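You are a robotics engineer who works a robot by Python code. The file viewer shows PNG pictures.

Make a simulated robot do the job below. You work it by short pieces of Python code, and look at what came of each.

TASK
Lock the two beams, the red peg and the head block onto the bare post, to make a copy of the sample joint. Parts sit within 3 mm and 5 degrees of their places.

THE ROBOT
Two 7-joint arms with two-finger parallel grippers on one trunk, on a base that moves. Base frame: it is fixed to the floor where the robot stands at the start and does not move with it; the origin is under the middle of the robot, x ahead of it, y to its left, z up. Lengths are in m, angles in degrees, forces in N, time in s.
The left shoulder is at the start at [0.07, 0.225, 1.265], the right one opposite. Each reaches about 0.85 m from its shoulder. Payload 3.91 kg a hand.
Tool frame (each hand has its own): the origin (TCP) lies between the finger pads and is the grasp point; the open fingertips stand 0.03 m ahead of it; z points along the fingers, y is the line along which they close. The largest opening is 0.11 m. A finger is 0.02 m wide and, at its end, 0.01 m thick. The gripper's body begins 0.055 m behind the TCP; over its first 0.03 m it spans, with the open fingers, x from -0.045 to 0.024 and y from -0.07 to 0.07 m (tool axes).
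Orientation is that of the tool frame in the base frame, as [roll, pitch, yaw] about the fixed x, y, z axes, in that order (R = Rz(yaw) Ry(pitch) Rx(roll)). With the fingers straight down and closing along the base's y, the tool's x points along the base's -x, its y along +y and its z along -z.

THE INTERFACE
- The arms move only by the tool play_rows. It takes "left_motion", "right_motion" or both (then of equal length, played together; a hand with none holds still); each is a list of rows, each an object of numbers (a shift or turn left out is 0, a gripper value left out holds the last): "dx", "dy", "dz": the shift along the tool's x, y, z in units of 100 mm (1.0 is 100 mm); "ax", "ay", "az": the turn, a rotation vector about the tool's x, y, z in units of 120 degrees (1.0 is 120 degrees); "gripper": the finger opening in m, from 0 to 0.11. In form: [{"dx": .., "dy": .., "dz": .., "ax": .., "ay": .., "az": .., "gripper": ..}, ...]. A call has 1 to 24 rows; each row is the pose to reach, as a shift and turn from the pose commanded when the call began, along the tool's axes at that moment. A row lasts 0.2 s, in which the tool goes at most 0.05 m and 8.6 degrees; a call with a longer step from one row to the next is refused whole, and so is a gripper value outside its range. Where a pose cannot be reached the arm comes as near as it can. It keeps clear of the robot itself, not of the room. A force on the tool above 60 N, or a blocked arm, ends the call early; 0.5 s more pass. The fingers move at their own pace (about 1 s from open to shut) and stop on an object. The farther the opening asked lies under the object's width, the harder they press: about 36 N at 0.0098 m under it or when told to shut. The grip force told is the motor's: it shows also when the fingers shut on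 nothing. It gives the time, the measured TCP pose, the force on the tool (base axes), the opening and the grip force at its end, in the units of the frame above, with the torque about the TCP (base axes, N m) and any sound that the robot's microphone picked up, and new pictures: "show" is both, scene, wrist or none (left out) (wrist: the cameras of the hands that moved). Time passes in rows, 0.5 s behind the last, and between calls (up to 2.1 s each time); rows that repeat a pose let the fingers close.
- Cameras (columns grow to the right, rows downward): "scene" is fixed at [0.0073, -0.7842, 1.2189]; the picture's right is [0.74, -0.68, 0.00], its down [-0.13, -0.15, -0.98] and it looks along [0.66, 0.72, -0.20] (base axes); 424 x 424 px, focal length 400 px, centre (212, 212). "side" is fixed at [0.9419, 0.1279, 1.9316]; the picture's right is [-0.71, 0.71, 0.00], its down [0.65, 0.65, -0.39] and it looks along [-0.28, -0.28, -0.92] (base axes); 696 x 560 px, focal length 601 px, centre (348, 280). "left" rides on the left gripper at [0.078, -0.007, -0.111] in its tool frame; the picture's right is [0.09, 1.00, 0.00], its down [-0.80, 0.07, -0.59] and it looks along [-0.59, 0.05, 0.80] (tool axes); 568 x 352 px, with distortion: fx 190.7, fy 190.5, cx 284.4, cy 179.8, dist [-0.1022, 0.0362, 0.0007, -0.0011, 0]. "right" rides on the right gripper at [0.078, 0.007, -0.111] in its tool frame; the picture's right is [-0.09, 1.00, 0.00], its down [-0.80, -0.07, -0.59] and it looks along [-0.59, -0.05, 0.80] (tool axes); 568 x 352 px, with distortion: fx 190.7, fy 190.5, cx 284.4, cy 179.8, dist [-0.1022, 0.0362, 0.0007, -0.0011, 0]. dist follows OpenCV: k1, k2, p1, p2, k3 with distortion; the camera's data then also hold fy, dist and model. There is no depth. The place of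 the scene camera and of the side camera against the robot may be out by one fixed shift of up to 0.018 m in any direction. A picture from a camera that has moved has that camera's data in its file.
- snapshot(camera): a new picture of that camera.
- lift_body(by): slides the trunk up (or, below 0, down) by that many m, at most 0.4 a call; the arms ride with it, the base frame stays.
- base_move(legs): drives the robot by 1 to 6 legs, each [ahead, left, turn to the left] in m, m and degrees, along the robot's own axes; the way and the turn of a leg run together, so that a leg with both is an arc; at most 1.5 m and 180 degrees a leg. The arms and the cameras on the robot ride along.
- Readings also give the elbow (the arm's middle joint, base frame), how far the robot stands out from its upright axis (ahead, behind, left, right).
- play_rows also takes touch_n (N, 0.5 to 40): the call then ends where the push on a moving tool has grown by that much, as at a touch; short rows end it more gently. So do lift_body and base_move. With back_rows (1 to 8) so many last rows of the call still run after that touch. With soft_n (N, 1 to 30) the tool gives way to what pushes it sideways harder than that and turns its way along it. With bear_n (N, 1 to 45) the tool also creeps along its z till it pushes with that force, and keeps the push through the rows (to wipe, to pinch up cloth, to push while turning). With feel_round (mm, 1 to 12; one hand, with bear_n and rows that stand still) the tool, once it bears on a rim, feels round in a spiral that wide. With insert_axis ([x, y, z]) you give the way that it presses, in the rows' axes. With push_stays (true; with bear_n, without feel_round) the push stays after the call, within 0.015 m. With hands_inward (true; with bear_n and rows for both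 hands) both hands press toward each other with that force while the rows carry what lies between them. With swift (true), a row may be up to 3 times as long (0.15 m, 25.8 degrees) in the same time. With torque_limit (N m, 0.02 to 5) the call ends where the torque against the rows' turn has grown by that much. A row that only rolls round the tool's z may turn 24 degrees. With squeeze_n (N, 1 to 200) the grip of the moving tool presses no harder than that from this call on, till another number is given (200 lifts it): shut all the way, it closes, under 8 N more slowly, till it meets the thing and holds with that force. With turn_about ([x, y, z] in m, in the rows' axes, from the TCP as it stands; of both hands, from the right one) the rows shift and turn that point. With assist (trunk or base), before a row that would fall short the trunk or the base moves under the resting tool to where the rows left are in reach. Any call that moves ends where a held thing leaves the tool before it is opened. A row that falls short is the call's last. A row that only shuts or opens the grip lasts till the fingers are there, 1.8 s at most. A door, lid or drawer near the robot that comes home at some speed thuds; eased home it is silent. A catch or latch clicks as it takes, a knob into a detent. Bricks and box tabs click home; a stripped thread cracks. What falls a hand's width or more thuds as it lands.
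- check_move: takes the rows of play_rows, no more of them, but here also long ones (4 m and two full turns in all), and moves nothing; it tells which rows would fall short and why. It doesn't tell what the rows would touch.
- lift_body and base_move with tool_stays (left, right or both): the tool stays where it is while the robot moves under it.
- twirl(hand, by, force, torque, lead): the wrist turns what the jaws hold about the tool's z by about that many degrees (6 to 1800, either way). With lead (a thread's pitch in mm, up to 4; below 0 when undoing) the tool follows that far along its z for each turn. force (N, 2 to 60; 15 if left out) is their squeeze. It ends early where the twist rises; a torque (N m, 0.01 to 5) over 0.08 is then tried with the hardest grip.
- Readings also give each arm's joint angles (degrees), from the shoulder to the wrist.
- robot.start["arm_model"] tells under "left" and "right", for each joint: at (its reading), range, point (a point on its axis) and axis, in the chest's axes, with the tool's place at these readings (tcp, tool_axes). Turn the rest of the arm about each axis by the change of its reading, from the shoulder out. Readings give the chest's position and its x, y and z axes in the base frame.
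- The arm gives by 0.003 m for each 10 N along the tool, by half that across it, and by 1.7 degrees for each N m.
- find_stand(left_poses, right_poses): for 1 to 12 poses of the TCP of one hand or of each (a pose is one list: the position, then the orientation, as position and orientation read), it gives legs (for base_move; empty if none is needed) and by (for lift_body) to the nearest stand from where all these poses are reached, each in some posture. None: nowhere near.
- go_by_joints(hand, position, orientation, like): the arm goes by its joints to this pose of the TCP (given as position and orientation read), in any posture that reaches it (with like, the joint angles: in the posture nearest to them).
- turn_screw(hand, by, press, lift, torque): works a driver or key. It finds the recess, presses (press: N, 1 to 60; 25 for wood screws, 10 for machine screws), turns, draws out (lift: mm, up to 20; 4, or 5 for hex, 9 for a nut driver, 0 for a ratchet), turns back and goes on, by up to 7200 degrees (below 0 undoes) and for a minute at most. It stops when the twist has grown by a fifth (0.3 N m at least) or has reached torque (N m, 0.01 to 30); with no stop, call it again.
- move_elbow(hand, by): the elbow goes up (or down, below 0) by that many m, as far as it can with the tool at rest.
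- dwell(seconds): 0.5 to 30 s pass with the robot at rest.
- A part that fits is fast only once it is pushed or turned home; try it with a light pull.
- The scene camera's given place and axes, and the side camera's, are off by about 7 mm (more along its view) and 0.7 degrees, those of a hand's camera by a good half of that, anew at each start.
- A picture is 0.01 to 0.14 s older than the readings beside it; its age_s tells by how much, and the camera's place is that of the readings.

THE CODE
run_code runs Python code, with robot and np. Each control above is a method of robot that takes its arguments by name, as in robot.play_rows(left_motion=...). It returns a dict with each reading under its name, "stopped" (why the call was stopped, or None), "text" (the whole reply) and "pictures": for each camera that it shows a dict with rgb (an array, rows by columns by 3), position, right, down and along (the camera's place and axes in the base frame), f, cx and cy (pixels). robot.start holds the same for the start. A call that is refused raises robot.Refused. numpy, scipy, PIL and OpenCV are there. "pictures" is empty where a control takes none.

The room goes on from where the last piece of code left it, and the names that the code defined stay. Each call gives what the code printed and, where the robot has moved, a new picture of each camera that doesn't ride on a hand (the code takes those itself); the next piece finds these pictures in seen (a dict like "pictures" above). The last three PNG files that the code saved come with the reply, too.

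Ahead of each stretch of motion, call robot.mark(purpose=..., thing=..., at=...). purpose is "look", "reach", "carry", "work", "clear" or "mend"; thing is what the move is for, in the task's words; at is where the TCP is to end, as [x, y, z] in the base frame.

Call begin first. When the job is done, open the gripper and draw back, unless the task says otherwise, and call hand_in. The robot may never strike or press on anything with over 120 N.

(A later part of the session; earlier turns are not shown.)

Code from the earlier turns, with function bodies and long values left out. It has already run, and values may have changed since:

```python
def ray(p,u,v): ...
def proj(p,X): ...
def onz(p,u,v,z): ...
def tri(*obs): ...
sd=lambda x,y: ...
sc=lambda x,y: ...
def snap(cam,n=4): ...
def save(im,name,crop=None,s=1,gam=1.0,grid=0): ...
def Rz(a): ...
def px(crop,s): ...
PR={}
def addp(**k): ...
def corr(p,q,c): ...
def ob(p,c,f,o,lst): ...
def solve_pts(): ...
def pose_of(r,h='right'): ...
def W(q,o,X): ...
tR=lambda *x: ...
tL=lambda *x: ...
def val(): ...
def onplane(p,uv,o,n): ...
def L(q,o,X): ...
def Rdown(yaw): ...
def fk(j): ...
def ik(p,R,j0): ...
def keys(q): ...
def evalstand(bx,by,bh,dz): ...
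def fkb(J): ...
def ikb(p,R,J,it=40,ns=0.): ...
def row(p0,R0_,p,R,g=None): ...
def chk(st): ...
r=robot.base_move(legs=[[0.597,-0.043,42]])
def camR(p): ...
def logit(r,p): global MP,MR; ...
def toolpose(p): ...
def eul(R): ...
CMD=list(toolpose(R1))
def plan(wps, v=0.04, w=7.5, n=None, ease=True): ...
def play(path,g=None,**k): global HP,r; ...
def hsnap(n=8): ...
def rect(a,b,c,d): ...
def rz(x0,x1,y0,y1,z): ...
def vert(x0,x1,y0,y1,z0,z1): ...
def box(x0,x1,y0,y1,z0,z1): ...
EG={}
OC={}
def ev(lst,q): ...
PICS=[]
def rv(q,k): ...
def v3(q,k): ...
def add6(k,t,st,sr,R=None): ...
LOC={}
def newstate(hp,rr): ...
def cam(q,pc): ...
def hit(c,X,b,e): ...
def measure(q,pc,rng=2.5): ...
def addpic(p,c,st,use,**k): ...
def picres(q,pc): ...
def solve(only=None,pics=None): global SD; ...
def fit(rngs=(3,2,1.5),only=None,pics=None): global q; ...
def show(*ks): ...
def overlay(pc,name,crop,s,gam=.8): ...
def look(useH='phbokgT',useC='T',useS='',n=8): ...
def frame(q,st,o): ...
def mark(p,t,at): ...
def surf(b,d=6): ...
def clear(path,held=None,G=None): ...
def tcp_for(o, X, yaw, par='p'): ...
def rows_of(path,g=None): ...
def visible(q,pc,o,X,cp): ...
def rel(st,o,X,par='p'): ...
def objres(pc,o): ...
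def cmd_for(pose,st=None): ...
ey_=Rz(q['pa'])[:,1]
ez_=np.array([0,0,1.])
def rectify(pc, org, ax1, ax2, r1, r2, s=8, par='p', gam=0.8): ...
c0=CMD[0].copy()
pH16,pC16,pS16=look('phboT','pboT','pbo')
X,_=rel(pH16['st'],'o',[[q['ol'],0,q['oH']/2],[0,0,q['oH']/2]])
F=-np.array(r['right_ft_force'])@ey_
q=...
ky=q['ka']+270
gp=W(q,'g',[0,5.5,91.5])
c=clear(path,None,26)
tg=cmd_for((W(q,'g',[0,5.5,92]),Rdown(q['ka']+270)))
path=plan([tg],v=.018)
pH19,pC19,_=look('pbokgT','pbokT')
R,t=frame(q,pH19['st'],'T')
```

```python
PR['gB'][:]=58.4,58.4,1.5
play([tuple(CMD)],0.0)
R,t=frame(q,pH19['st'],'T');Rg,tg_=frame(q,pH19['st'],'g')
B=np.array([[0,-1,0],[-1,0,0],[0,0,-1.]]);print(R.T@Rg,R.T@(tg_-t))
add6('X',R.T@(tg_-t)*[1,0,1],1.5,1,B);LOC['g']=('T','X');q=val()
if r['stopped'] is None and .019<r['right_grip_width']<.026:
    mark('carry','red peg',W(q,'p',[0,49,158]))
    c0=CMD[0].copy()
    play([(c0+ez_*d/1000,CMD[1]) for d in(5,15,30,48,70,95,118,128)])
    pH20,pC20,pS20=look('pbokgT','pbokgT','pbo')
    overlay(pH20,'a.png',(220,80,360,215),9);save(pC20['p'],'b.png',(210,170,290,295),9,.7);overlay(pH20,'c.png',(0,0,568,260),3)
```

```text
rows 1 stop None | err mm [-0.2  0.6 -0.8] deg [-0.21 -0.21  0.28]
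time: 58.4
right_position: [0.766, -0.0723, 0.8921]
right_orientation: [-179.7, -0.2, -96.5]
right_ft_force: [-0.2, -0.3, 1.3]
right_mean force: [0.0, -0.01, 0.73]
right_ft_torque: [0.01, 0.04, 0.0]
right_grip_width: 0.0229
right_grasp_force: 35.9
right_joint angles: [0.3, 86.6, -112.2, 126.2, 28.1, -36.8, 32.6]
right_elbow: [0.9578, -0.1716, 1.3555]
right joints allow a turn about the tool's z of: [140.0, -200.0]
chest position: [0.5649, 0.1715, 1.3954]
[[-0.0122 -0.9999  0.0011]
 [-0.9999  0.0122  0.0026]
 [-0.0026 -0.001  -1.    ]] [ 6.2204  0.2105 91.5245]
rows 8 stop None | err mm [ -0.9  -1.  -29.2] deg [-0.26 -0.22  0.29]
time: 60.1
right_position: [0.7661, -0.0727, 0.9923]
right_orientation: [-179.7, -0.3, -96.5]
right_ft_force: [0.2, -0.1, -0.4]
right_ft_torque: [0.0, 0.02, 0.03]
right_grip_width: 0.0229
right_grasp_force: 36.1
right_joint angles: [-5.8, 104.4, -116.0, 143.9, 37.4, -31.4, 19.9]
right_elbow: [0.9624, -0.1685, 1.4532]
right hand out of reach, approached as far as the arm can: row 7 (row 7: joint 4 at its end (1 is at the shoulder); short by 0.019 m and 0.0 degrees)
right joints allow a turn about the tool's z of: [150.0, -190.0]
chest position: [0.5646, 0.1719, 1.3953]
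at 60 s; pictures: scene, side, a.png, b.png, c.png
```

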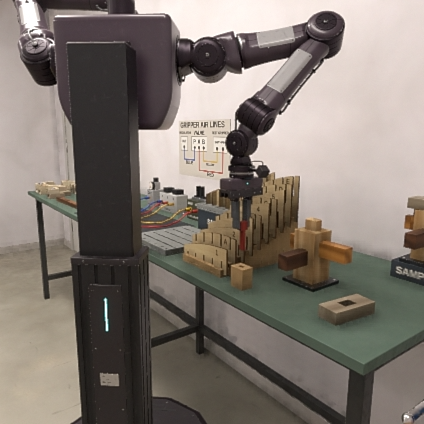

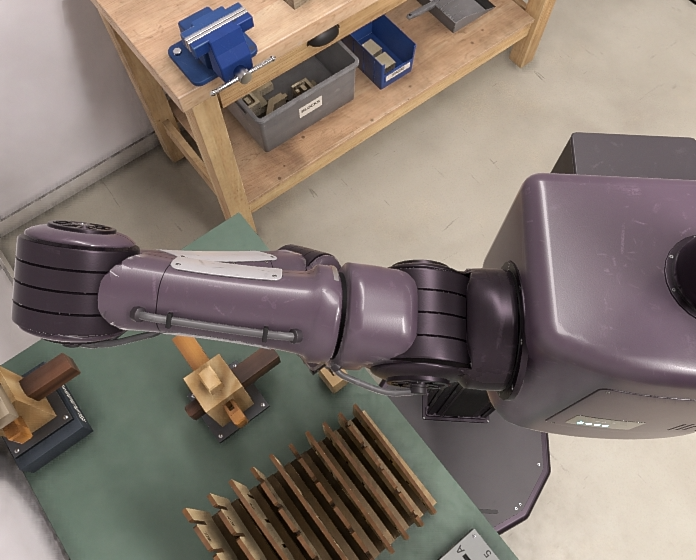

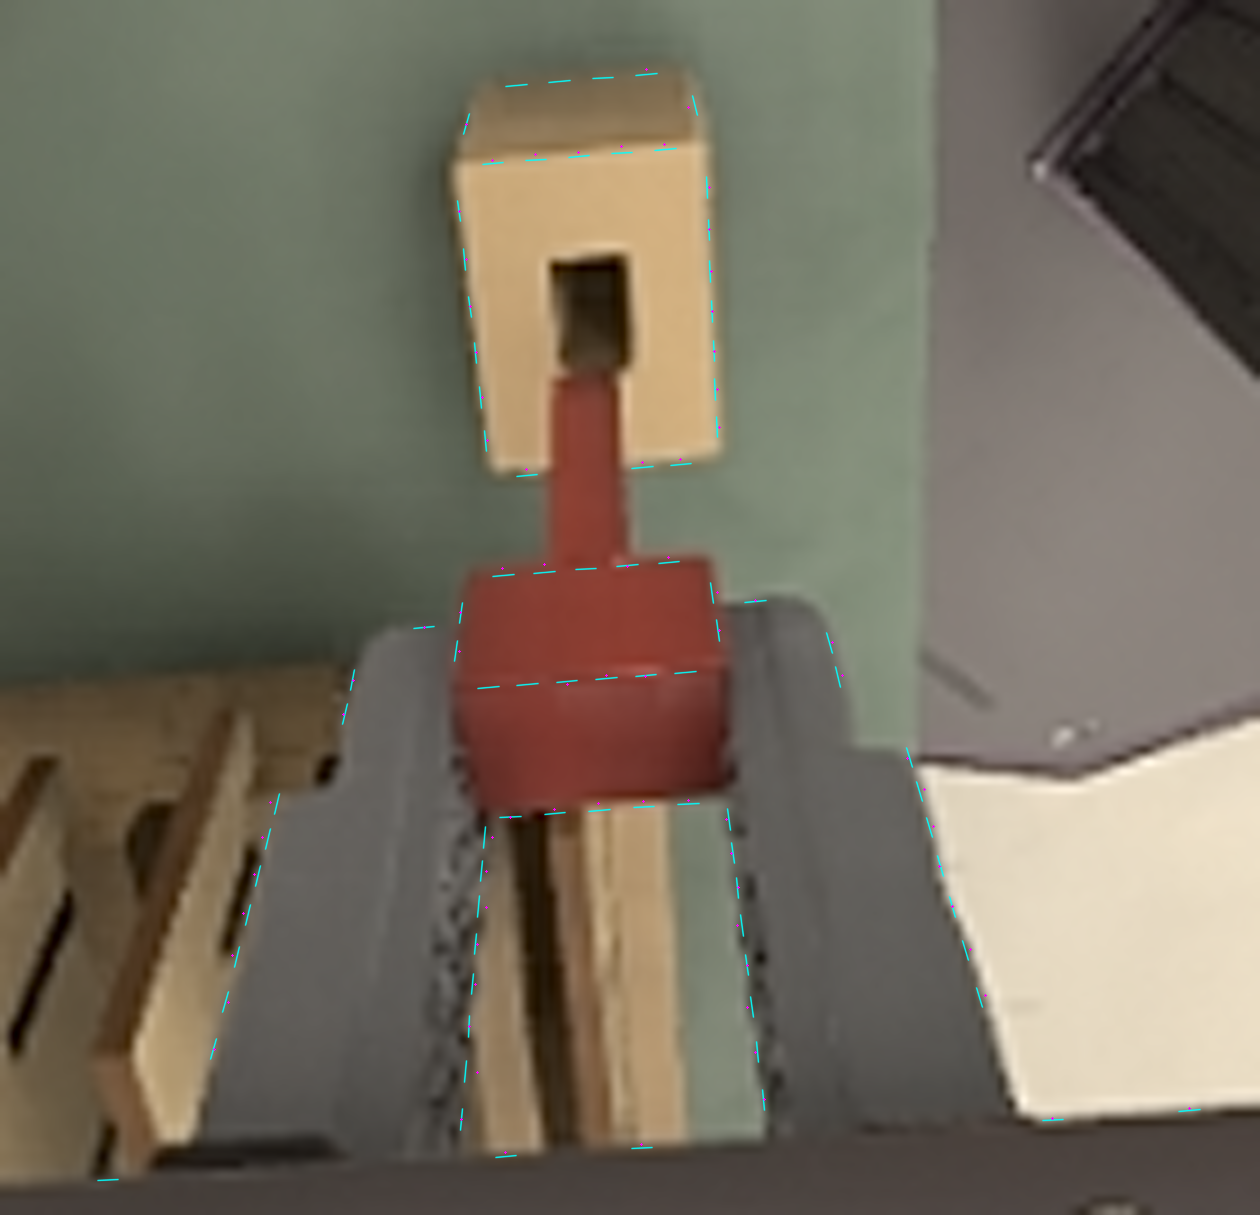

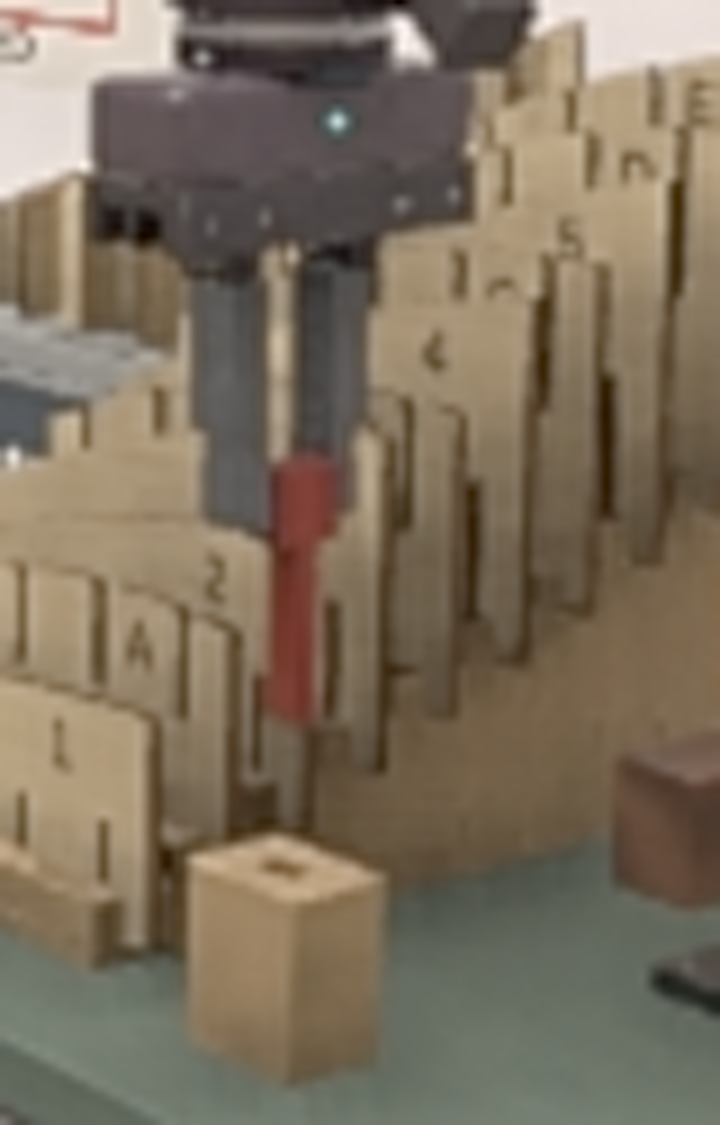

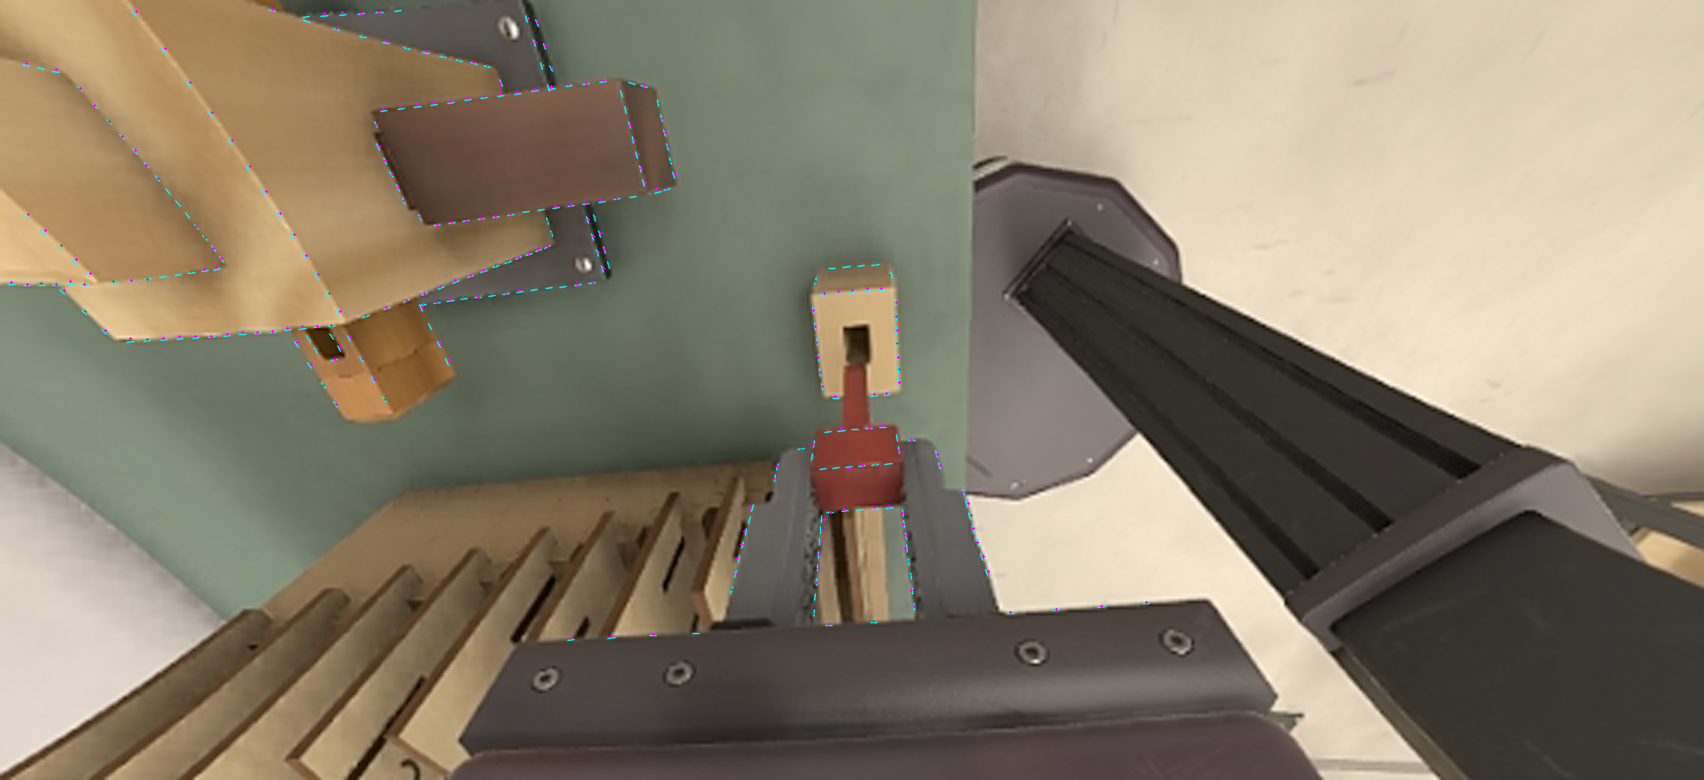

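```python
print(robot.check_move(right_motion=[{'dz':0.0}])['text'],'|',robot.check_move(right_motion=[{'dz':-0.1}])['text'])
addp(gs=(3.8,1),gZ=(8,5),gV=(6.7,.3))
EG['g']+=vert('-gs','gs','-gV','gV','gZ+2','gB')+rz('-gs','gs','-gV','gV','gZ');OC['g']=['-gL,gL,-gW,gW,gB,gT','-gs,gs,-gV,gV,gZ,gB+1']
pC20['pts']+=[('g','0,0,gZ',px((210,170),9)(293,722),.4)]
fit((2,1.5));show('g','X','O','o1','o2','ow','s20')
R,t=frame(q,pH20['st'],'T');CMD[:]=t/1000,R
overlay(pH20,'a.png',(250,100,330,185),12);overlay(pC20,'b.png',(222,210,266,262),18)
```

```text
every row is in reach | right hand would fall short: row 1 (row 1: joint 4 at its end (1 is at the shoulder); short by 0.009 m and 0.0 degrees; another posture of the arm reaches the last pose; with assist the robot looks for a place from which the rows are in reach)
[('Ss0', 304, 0.12), ('Cs0', 229, 0.13), ('Hs0', 57, 0.1), ('Hs1', 236, 0.11), ('Cs1', 17, 0.07), ('Hs2', 207, 0.14), ('Cs2', 104, 0.2), ('Ss2', 104, 0.14), ('Hs3', 215, 0.15), ('Cs3', 104, 0.18), ('Hs4', 187, 0.16), ('Hs5', 261, 0.13), ('Cs5', 115, 0.15), ('Ss5', 50, 0.1), ('Hs6', 182, 0.12), ('Cs6', 107, 0.17), ('Ss6', 83, 0.13), ('Hs7', 226, 0.17), ('Cs7', 94, 0.15), ('Ss7', 54, 0.14), ('Hs8', 174, 0.13), ('Cs8', 80, 0.15), ('Ss8', 53, 0.15), ('Hs9', 167, 0.13), ('Hs10', 191, 0.11), ('Cs10', 91, 0.14), ('Ss10', 55, 0.14), ('Hs11', 110, 0.1), ('Cs11', 131, 0.12), ('Ss11', 33, 0.09), ('Hs12', 86, 0.12), ('Hs13', 64, 0.11), ('Cs13', 15, 0.13), ('Ss13', 33, 0.19), ('Hs14', 144, 0.14), ('Cs14', 135, 0.14), ('Ss14', 100, 0.13), ('Hs15', 120, 0.17), ('Cs15', 103, 0.13), ('Ss15', 62, 0.11), ('Hs16', 121, 0.18), ('Cs16', 101, 0.13), ('Ss16', 65, 0.12), ('Hs17', 140, 0.16), ('Cs17', 106, 0.13), ('Ss17', 62, 0.12), ('Hs18', 229, 0.13), ('Cs18', 139, 0.13), ('Ss18', 53, 0.14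), ('Hs19', 185, 0.14), ('Cs19', 134, 0.13), ('Hs20', 270, 0.14), ('Cs20', 147, 0.13), ('Ss20', 60, 0.13)]
{'o1': (69.31, 0.37), 'o2': (85.13, 0.26), 'ow': (4.42, 0.09), 'gL': (11.76, 0.06), 'gW': (6.7, 0.07), 'gT': (80.13, 0.28), 'gB': (58.03, 0.63), 'gx': (764.22, 0.15), 'gy': (-78.53, 0.21), 'ga': (-6.19, 0.49), 'Otx': (-0.39, 0.15), 'Orx': (-0.01, 0.07), 'Oty': (-34.82, 0.24), 'Ory': (0.3, 0.2), 'Otz': (85.02, 0.14), 'Orz': (-0.06, 0.07), 'Xtx': (6.92, 0.67), 'Xrx': (0.46, 0.34), 'Xty': (-0.43, 0.35), 'Xry': (0.36, 0.59), 'Xtz': (91.27, 0.92), 'Xrz': (0.15, 0.74), 's20tx': (0.09, 0.18), 's20rx': (0.04, 0.03), 's20ty': (0.09, 0.15), 's20ry': (0.03, 0.04), 's20tz': (0.37, 0.16), 's20rz': (0.03, 0.03), 'gs': (4.0, 0.19), 'gZ': (9.34, 1.95), 'gV': (6.62, 0.27)}
at 60 s; pictures: scene, side, a.png, b.png
```

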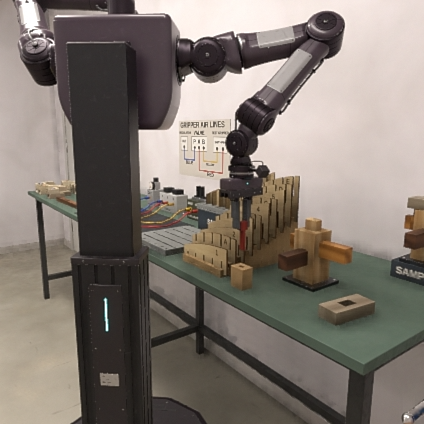

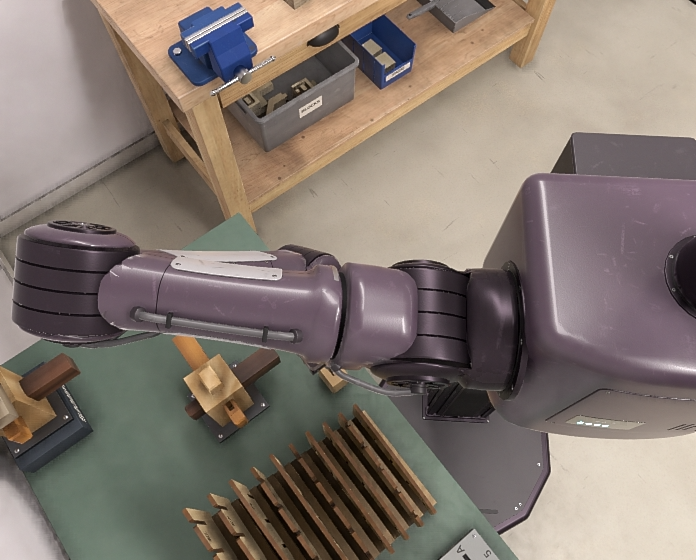

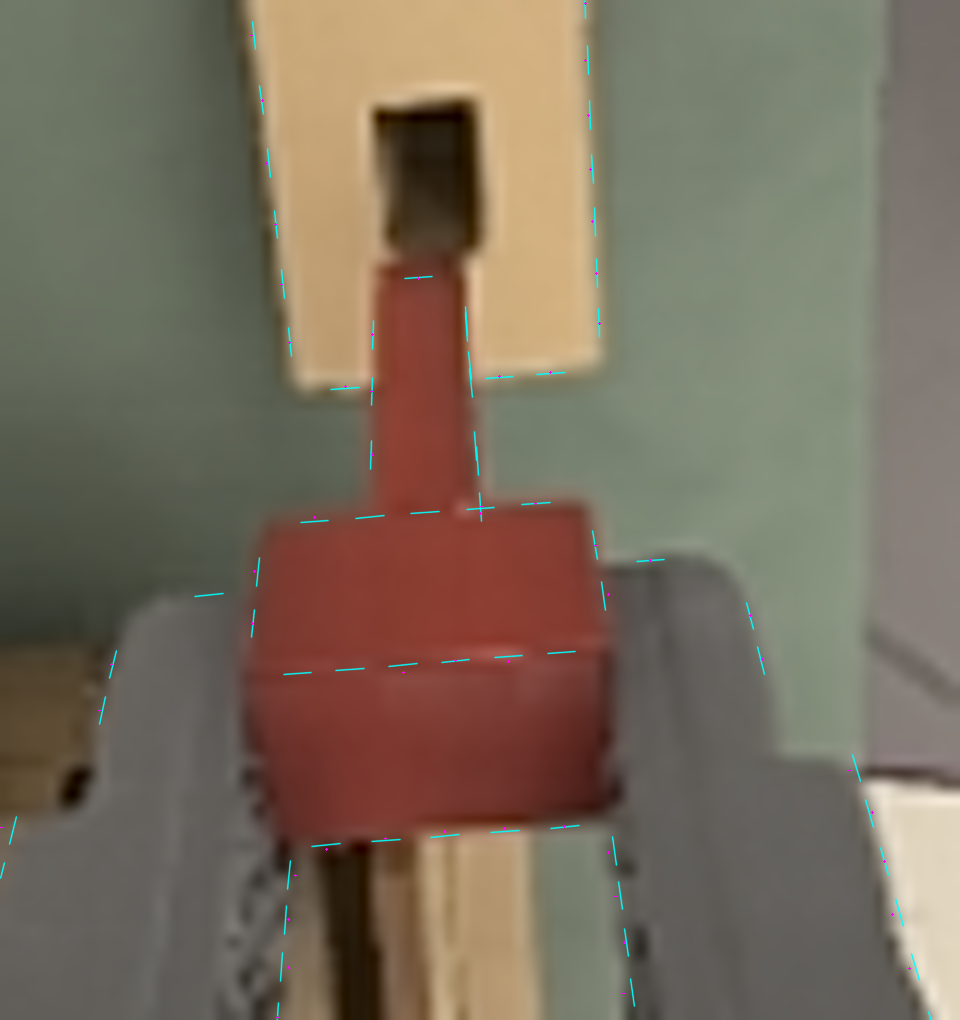

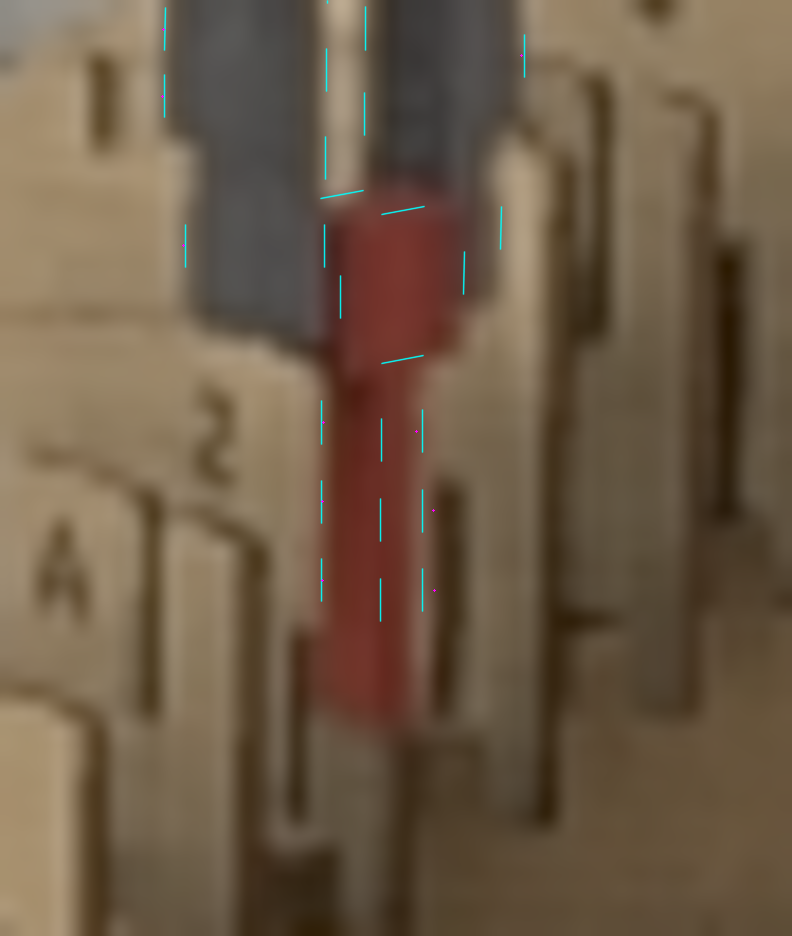

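```python
PR['Xtx'][1:]=6.3,.4;PR['Xry'][1:]=0,.3;PR['Xtz'][1:]=91.5,.4;PR['gZ'][0]=7.5
fit((2,1.5),only=['X','gs','gZ','gV','s20'],pics=[pH20,pC20,pS20]);show('X','gs','gZ','gV')
slot,_=rel(pH20['st'],'o',[[q['o1'],0,q['oH']],[q['o2'],0,q['oH']]]);print(slot)
sx_=slot[:,0].mean();sy_=(max(slot[0,1],35)+slot[1,1])/2;sz_=slot[:,2].mean();print(sx_,sy_,sz_)
tip=lambda x,y,z:tcp_for('g',[x,y,z-q['gZ']],0)
path=plan([tip(-125,78,124),tip(-60,68,143),tip(-8,53,143),tip(sx_,sy_+3,sz_+9)],v=.03)
c=clear(path,'g');t=robot.check_move(right_motion=rows_of(path+[tip(sx_,sy_,sz_-50)]))['text'];print(t,len(path))
if c>3 and t=='every row is in reach':
    play(path)
    pH21,pC21,pS21=look('pbogT','pbogT','pbog',12)
    fit((2,1.5));show('X','O','o1','o2','ow','s21','gs','gZ')
    print(rel(pH21['st'],'g',[[0,0,q['gZ']],[0,0,q['gB']]]),rel(pH21['st'],'o',[[q['o1'],0,q['oH']],[q['o2'],0,q['oH']]])[0])
    overlay(pH21,'a.png',(225,80,345,185),10);overlay(pC21,'b.png',(270,170,350,270),10);overlay(pS21,'c.png',(160,340,300,470),6)
```

```text
[('Hs20', 270, 0.14), ('Cs20', 146, 0.13), ('Ss20', 60, 0.13)]
{'Xtx': (6.41, 0.28), 'Xrx': (0.5, 0.33), 'Xty': (-0.48, 0.33), 'Xry': (0.05, 0.22), 'Xtz': (91.45, 0.35), 'Xrz': (0.12, 0.75), 'gs': (4.01, 0.2), 'gZ': (8.18, 1.41), 'gV': (6.59, 0.27)}
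[[ -0.11  34.5  124.12]
 [ -0.1   50.31 124.12]]
-0.10500000000000001 42.655 124.12
clearances {('held', 'k'): (53.8, 1), ('held', 'p'): (4.3, 8), ('hand', 'p'): (26.1, 8), ('held', 'o'): (9.0, 8), ('held', 'b'): (44.8, 8)}
every row is in reach 8
rows 8 stop None | err mm [-1.6  0.4 -2.1] deg [ 0.04  0.1  -0.34]
time: 62.6
right_position: [0.9389, -0.1315, 1.0155]
right_orientation: [179.4, 0.2, -96.9]
right_ft_force: [0.4, 1.4, -0.1]
right_ft_torque: [0.0, -0.03, 0.02]
right_grip_width: 0.0229
right_grasp_force: 35.5
right_joint angles: [-41.8, 133.5, -71.6, 130.1, 27.6, -3.8, 61.1]
right_elbow: [1.0169, -0.0282, 1.5326]
right joints allow a turn about the tool's z of: [120.0, -240.0]
chest position: [0.5655, 0.1728, 1.3949]
numpy/_core/fromnumeric.py:3860: RuntimeWarning: Mean of empty slice.
  return _methods._mean(a, axis=axis, dtype=dtype,
numpy/_core/_methods.py:144: RuntimeWarning: invalid value encountered in scalar divide
  ret = ret.dtype.type(ret / rcount)
[('Ss0', 305, 0.12), ('Cs0', 230, 0.13), ('Hs0', 57, 0.11), ('Hs1', 237, 0.11), ('Cs1', 17, 0.07), ('Hs2', 207, 0.14), ('Cs2', 104, 0.2), ('Ss2', 104, 0.14), ('Hs3', 216, 0.15), ('Cs3', 104, 0.18), ('Hs4', 187, 0.16), ('Hs5', 262, 0.13), ('Cs5', 115, 0.15), ('Ss5', 50, 0.1), ('Hs6', 187, 0.12), ('Cs6', 107, 0.17), ('Ss6', 83, 0.13), ('Hs7', 226, 0.17), ('Cs7', 91, 0.14), ('Ss7', 53, 0.13), ('Hs8', 176, 0.13), ('Cs8', 80, 0.14), ('Ss8', 53, 0.15), ('Hs9', 167, 0.13), ('Hs10', 191, 0.1), ('Cs10', 90, 0.13), ('Ss10', 55, 0.14), ('Hs11', 110, 0.11), ('Cs11', 130, 0.12), ('Ss11', 33, 0.09), ('Hs12', 86, 0.12), ('Hs13', 65, 0.11), ('Cs13', 15, 0.12), ('Ss13', 33, 0.19), ('Hs14', 144, 0.14), ('Cs14', 135, 0.13), ('Ss14', 100, 0.12), ('Hs15', 119, 0.17), ('Cs15', 103, 0.13), ('Ss15', 62, 0.11), ('Hs16', 121, 0.18),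 ('Cs16', 101, 0.13), ('Ss16', 65, 0.12), ('Hs17', 140, 0.16), ('Cs17', 105, 0.13), ('Ss17', 62, 0.12), ('Hs18', 232, 0.13), ('Cs18', 139, 0.14), ('Ss18', 53, 0.13), ('Hs19', 190, 0.15), ('Cs19', 134, 0.13), ('Hs20', 269, 0.14), ('Cs20', 146, 0.13), ('Ss20', 60, 0.13), ('Hs21', 210, 0.14), ('Cs21', 121, 0.13), ('Ss21', 0, nan)]
{'o1': (69.32, 0.36), 'o2': (85.17, 0.26), 'ow': (4.42, 0.09), 'Otx': (-0.45, 0.13), 'Orx': (-0.02, 0.07), 'Oty': (-34.9, 0.24), 'Ory': (0.32, 0.19), 'Otz': (85.07, 0.13), 'Orz': (-0.09, 0.06), 'Xtx': (6.27, 0.27), 'Xrx': (0.47, 0.26), 'Xty': (-0.47, 0.26), 'Xry': (0.0, 0.22), 'Xtz': (91.44, 0.35), 'Xrz': (0.12, 0.55), 'gs': (4.01, 0.15), 'gZ': (7.75, 1.41), 's21tx': (-0.4, 0.12), 's21rx': (0.0, 0.04), 's21ty': (-0.51, 0.13), 's21ry': (-0.01, 0.05), 's21tz': (-0.56, 0.2), 's21rz': (0.04, 0.04)}
(array([[ -1.55,  45.79, 130.6 ],
       [ -1.44,  45.72, 179.91]]), array([ 0.08,  0.12, -0.31])) [[ -0.13  34.44 124.13]
 [ -0.1   50.29 124.13]]
at 63 s; pictures: scene, side, a.png, b.png, c.png
```

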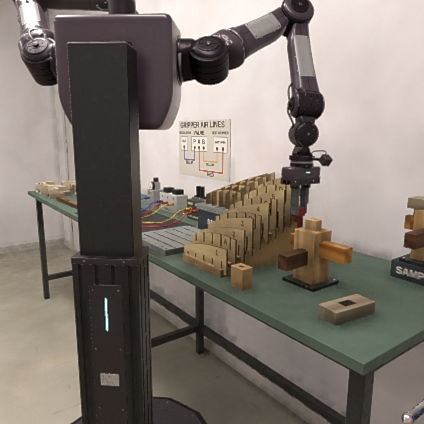

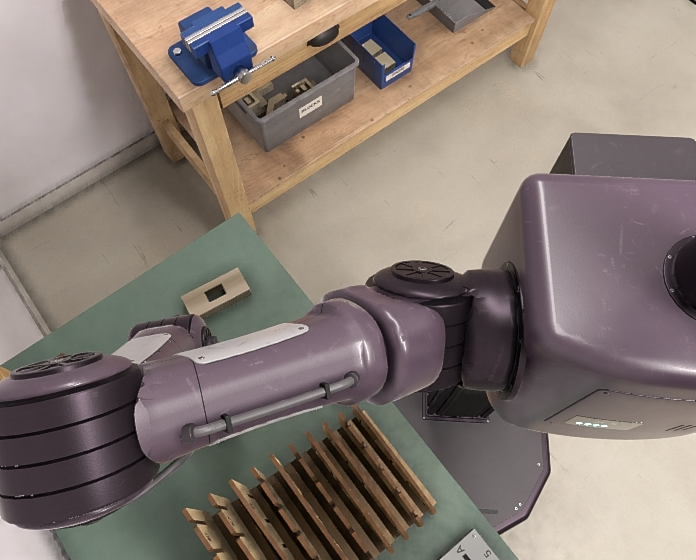

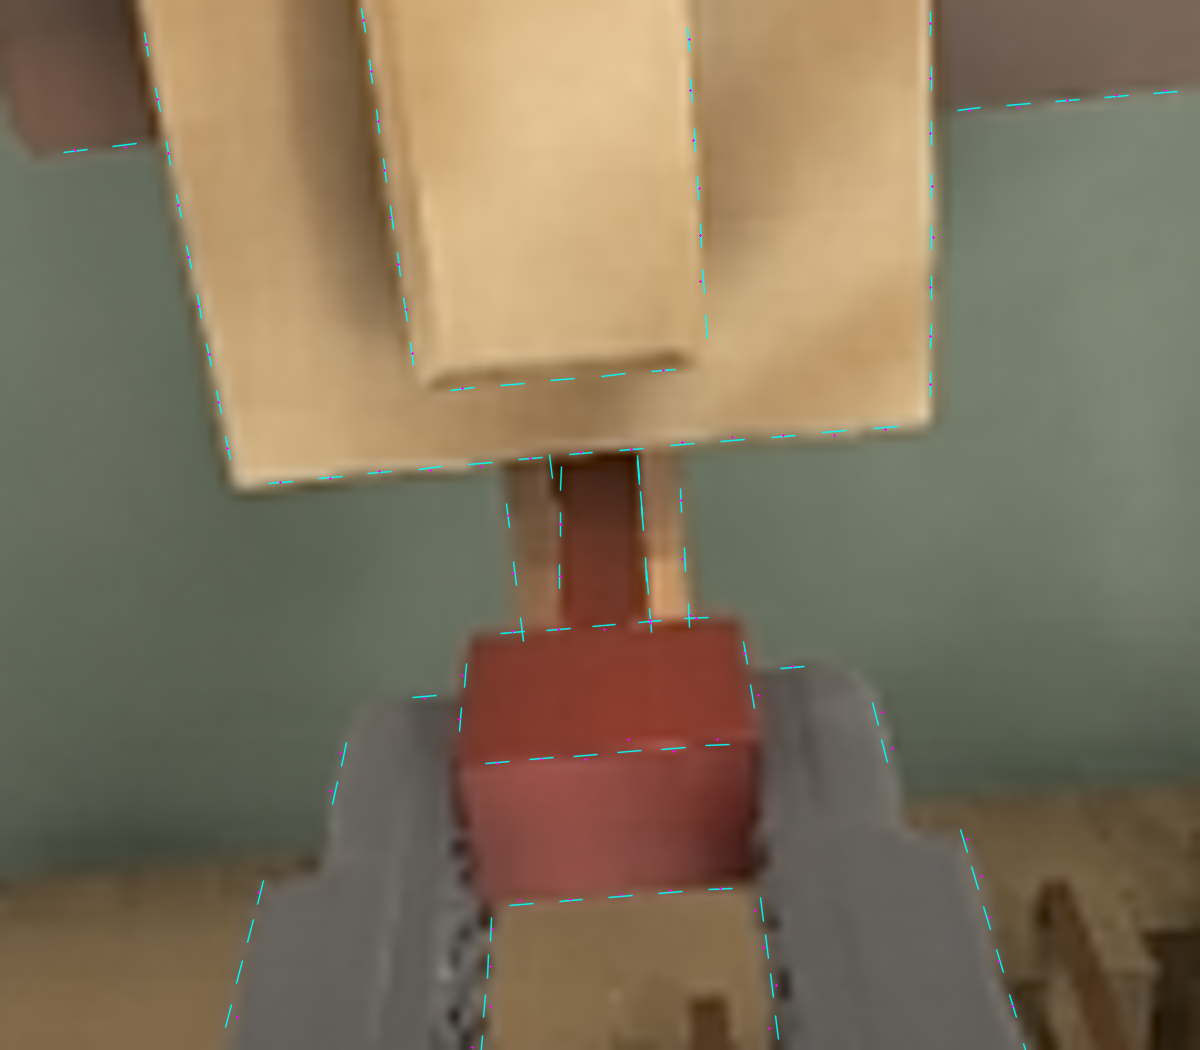

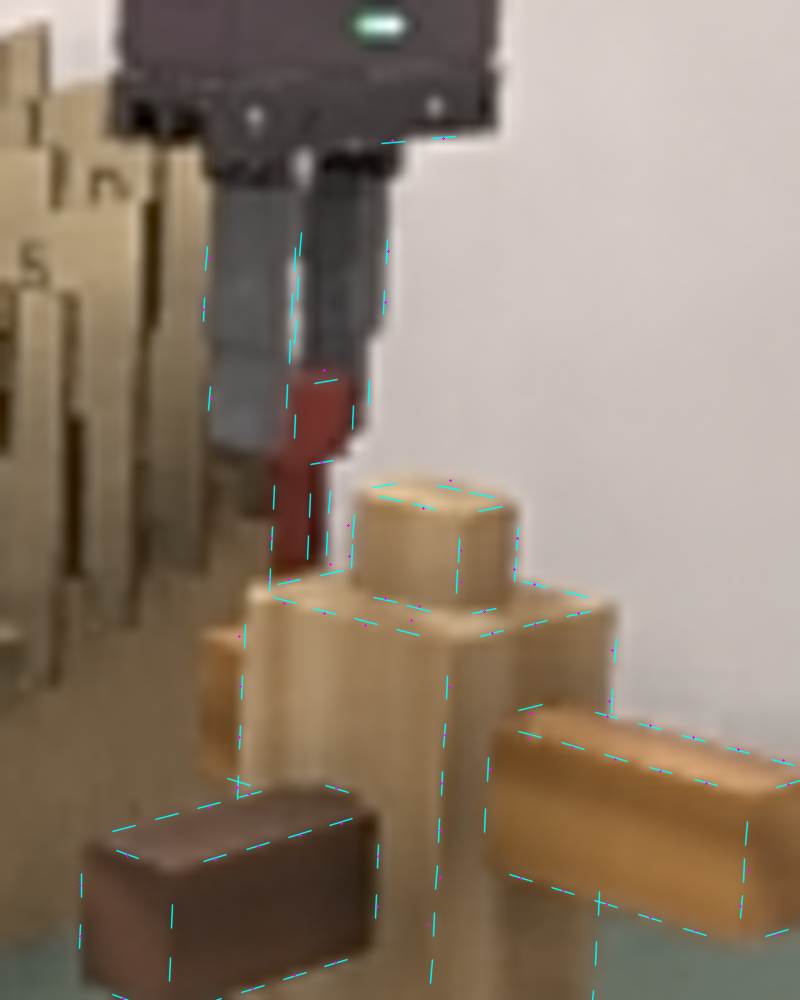

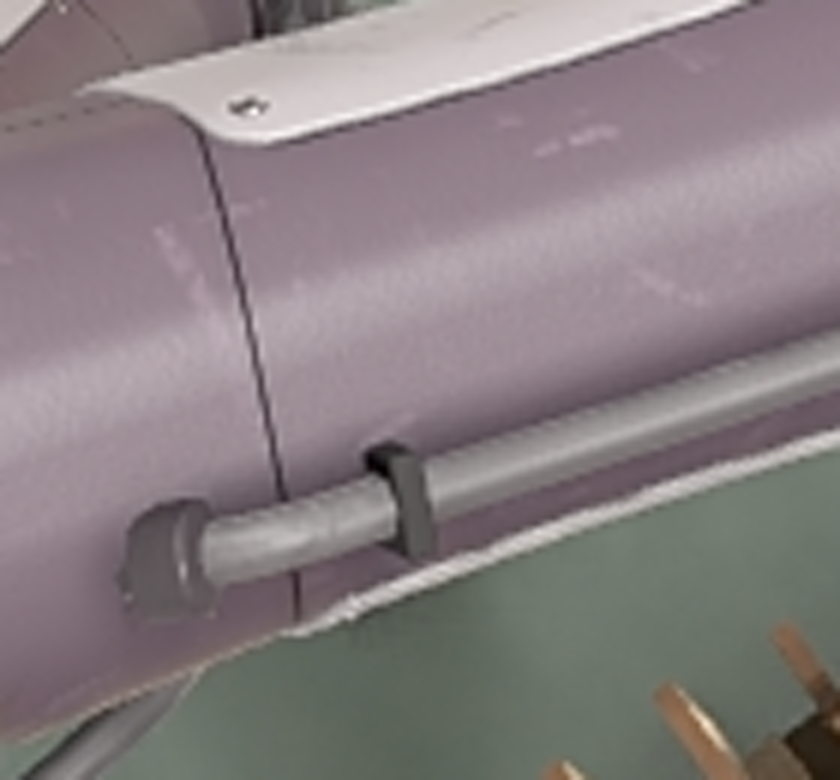

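```python
PICS[:]=[p for p in PICS if p is not pS21]
_fit=fit
import io,contextlib,warnings
def fit(*a,**k):
    with contextlib.redirect_stdout(io.StringIO()) as s, warnings.catch_warnings():
        warnings.simplefilter('ignore');_fit(*a,**k)
    print(s.getvalue()[-70:].strip())
path=[cmd_for(tip(x,y,z)) for x,y,z in[(-.4,43.2,130),(-.1,42.2,129),(-.1,42.2,127.5),(-.1,42.2,125.5),(-.1,42.2,123),(-.1,42.3,119),(-.1,42.4,113),(-.1,42.5,105),(-.1,42.5,96),(-.1,42.5,88),(-.1,42.5,81),(-.1,42.5,77),(-.1,42.5,74)]]
clear(path,'g')
play(path,touch_n=6)
pH22,pC22,pS22=look('pbogT','pbogT','pbog',12)
fit((2,1.5),only=['s22'],pics=[pH22,pC22]);show('s22')
print(rel(pH22['st'],'g',[[0,0,q['gZ']],[0,0,q['gB']],[0,0,q['gT']]]))
overlay(pH22,'a.png',(185,60,385,215),6);overlay(pC22,'b.png',(270,170,350,290),8);overlay(pS22,'c.png',(160,340,300,470),6)
```

```text
clearances {('hand', 'p'): (4.2, 13), ('held', 'p'): (0.8, 5), ('held', 'b'): (25.9, 11), ('held', 'o'): (0.0, 6), ('hand', 'o'): (5.6, 13), ('hand', 'b'): (41.5, 13)}
rows 13 stop stopped in row 13 (right hand): the force on the tool changed by as much as was asked; the commanded pose now lies on the row's line, as far along as the tool got | err mm [-0.2 -1.1 -1.9] deg [ 0.16  0.33 -0.1 ]
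time: 66.6
right_position: [0.9391, -0.1363, 0.9586]
right_orientation: [179.3, 0.2, -96.5]
right_ft_force: [-0.8, -0.5, -1.1]
right_ft_torque: [-0.02, -0.04, 0.02]
right_grip_width: 0.0229
right_grasp_force: 35.8
right_joint angles: [-44.8, 122.3, -63.2, 122.5, 21.2, -7.4, 60.5]
right_elbow: [1.0239, -0.0709, 1.4915]
right joints allow a turn about the tool's z of: [120.0, -240.0]
chest position: [0.5646, 0.1732, 1.3949]
stopped in row 13 (right hand): the force on the tool changed by as much as was asked; the commanded pose now lies on the row's line, as far along as the tool got
[('Hs22', 176, 0.15), ('Cs22', 114, 0.13)]
{'s22tx': (-0.15, 0.04), 's22rx': (0.03, 0.04), 's22ty': (0.56, 0.05), 's22ry': (0.0, 0.04), 's22tz': (0.71, 0.12), 's22rz': (0.01, 0.04)}
(array([[  0.24,  42.34,  75.23],
       [  0.46,  42.23, 124.54],
       [  0.56,  42.18, 147.56]]), array([0.12, 0.26, 0.21]))
at 67 s; pictures: scene, side, a.png, b.png, c.png
```

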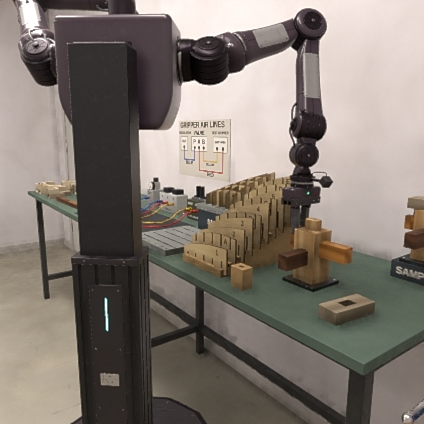

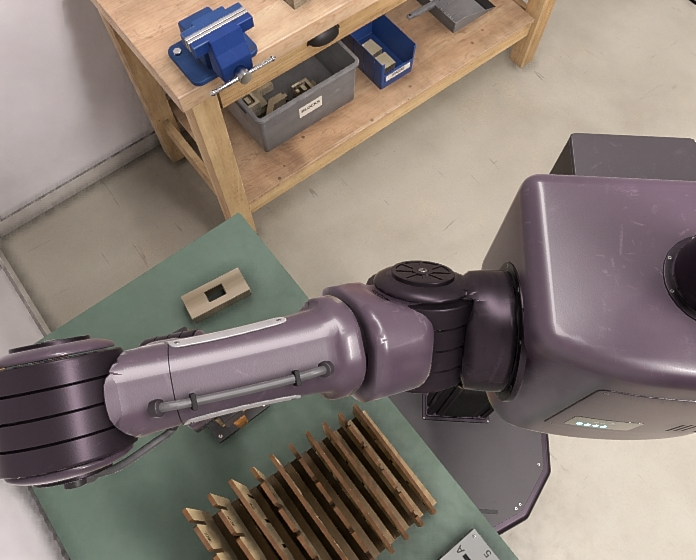

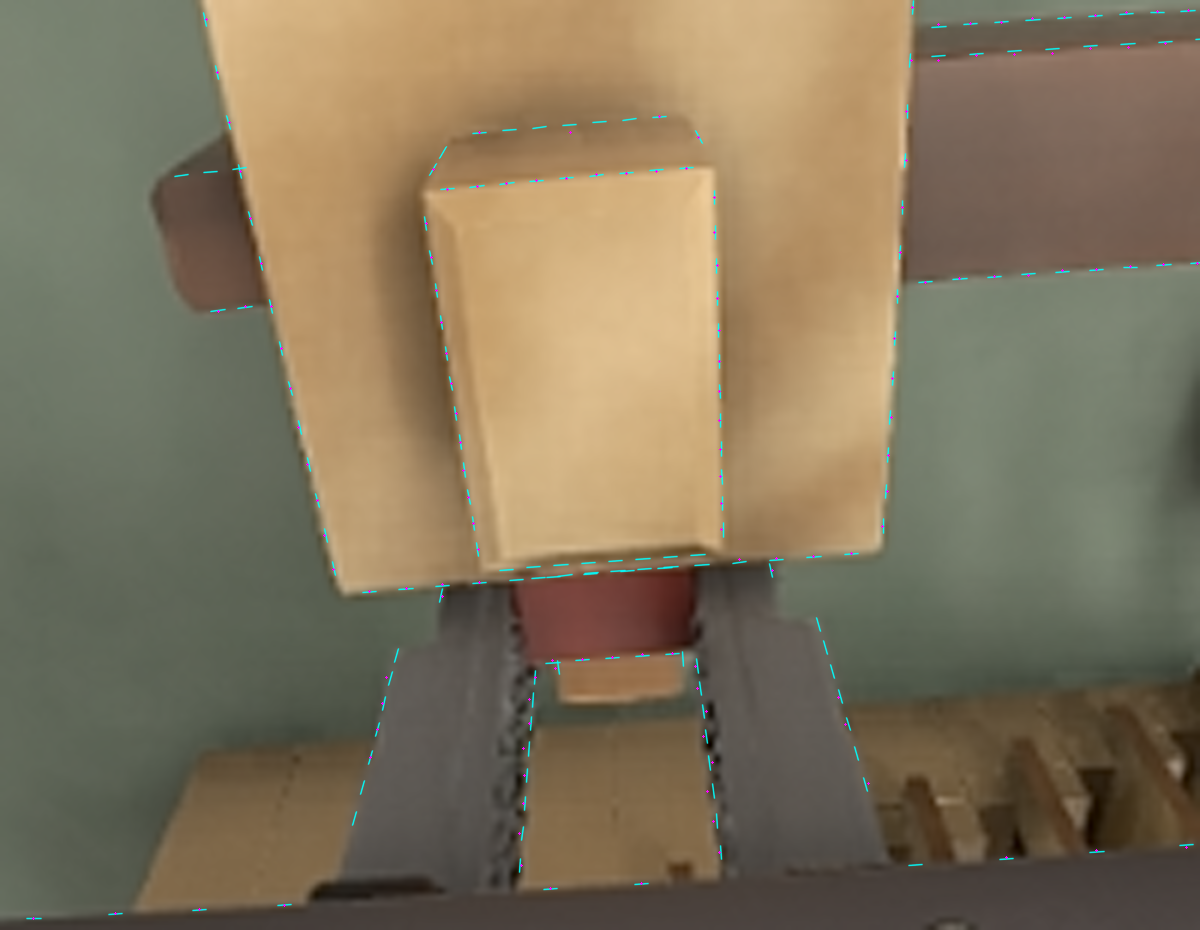

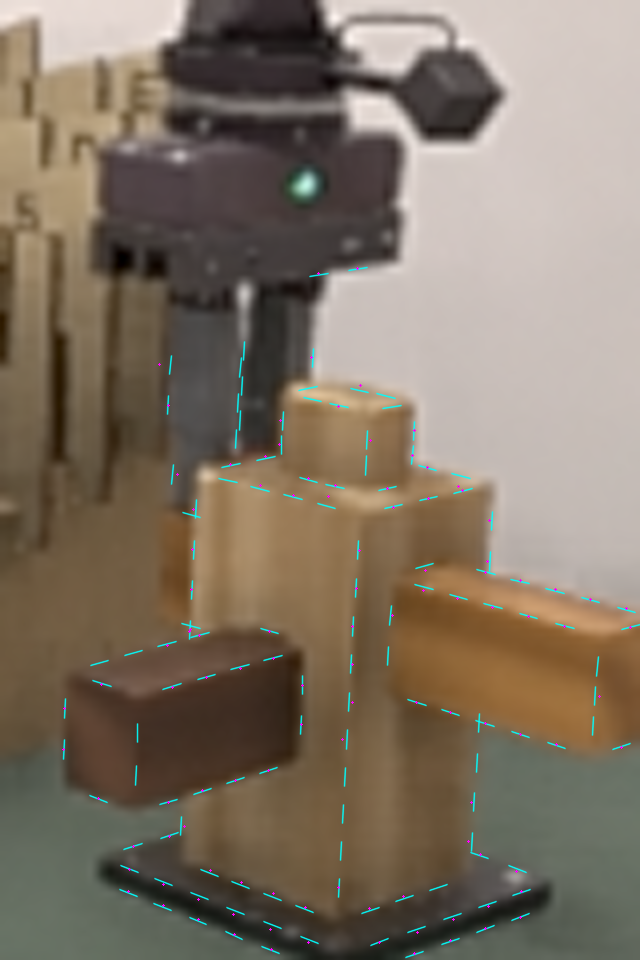

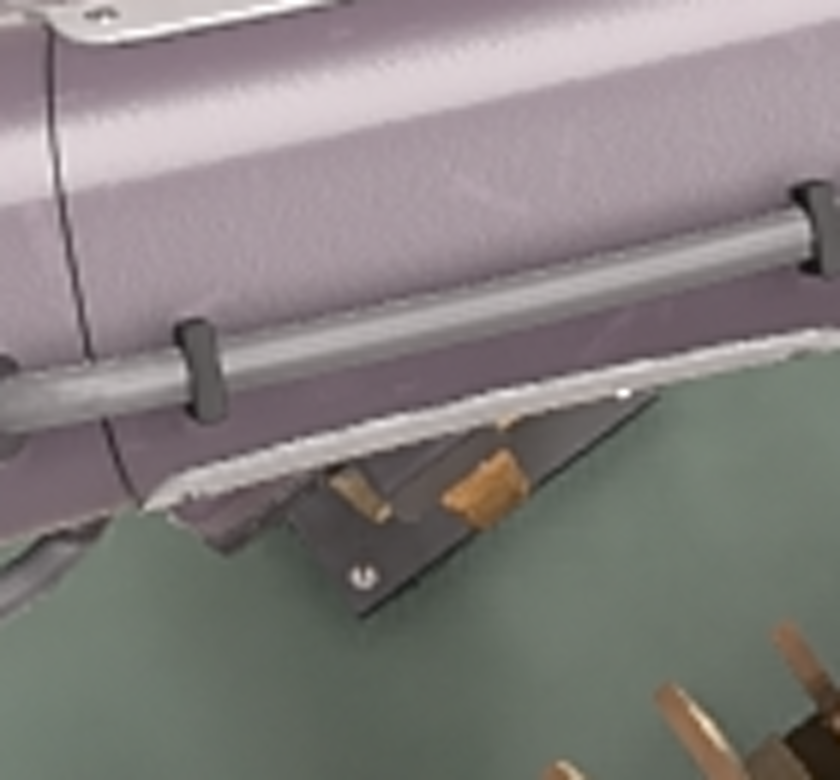

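```python
PICS[:]=[p for p in PICS if p is not pS22]
mark('work','red peg',r['right_position'])
c0=CMD[0].copy()
play([(c0-ez_*d/1000,CMD[1]) for d in(1.5,3,4)],touch_n=18)
pH23,_,_=look('pbogT','')
fit((2,1.5),only=['s23'],pics=[pH23])
print(rel(pH23['st'],'g',[[0,0,q['gZ']],[0,0,q['gB']],[0,0,q['gT']]]),q['pH'])
overlay(pH23,'a.png',(185,60,385,215),6)
```

```text
rows 3 stop None | err mm [0.1 0.9 5.3] deg [-0.25 -0.2   0.05]
time: 67.5
right_position: [0.9389, -0.1362, 0.9585]
right_orientation: [179.4, 0.0, -96.4]
right_ft_force: [0.1, -0.3, 11.3]
right_ft_torque: [-0.06, -0.1, -0.01]
right_grip_width: 0.0229
right_grasp_force: 35.7
right_joint angles: [-44.8, 122.0, -63.1, 122.3, 21.0, -7.6, 60.4]
right_elbow: [1.0218, -0.0682, 1.4938]
right joints allow a turn about the tool's z of: [120.0, -240.0]
chest position: [0.5638, 0.1745, 1.3938]
[('Hs23', 173, 0.14)]
(array([[  0.33,  42.18,  75.04],
       [  0.36,  42.23, 124.35],
       [  0.37,  42.25, 147.37]]), array([-0.06,  0.03,  0.23])) 148.98880027491265
at 67 s; pictures: scene, side, a.png
```

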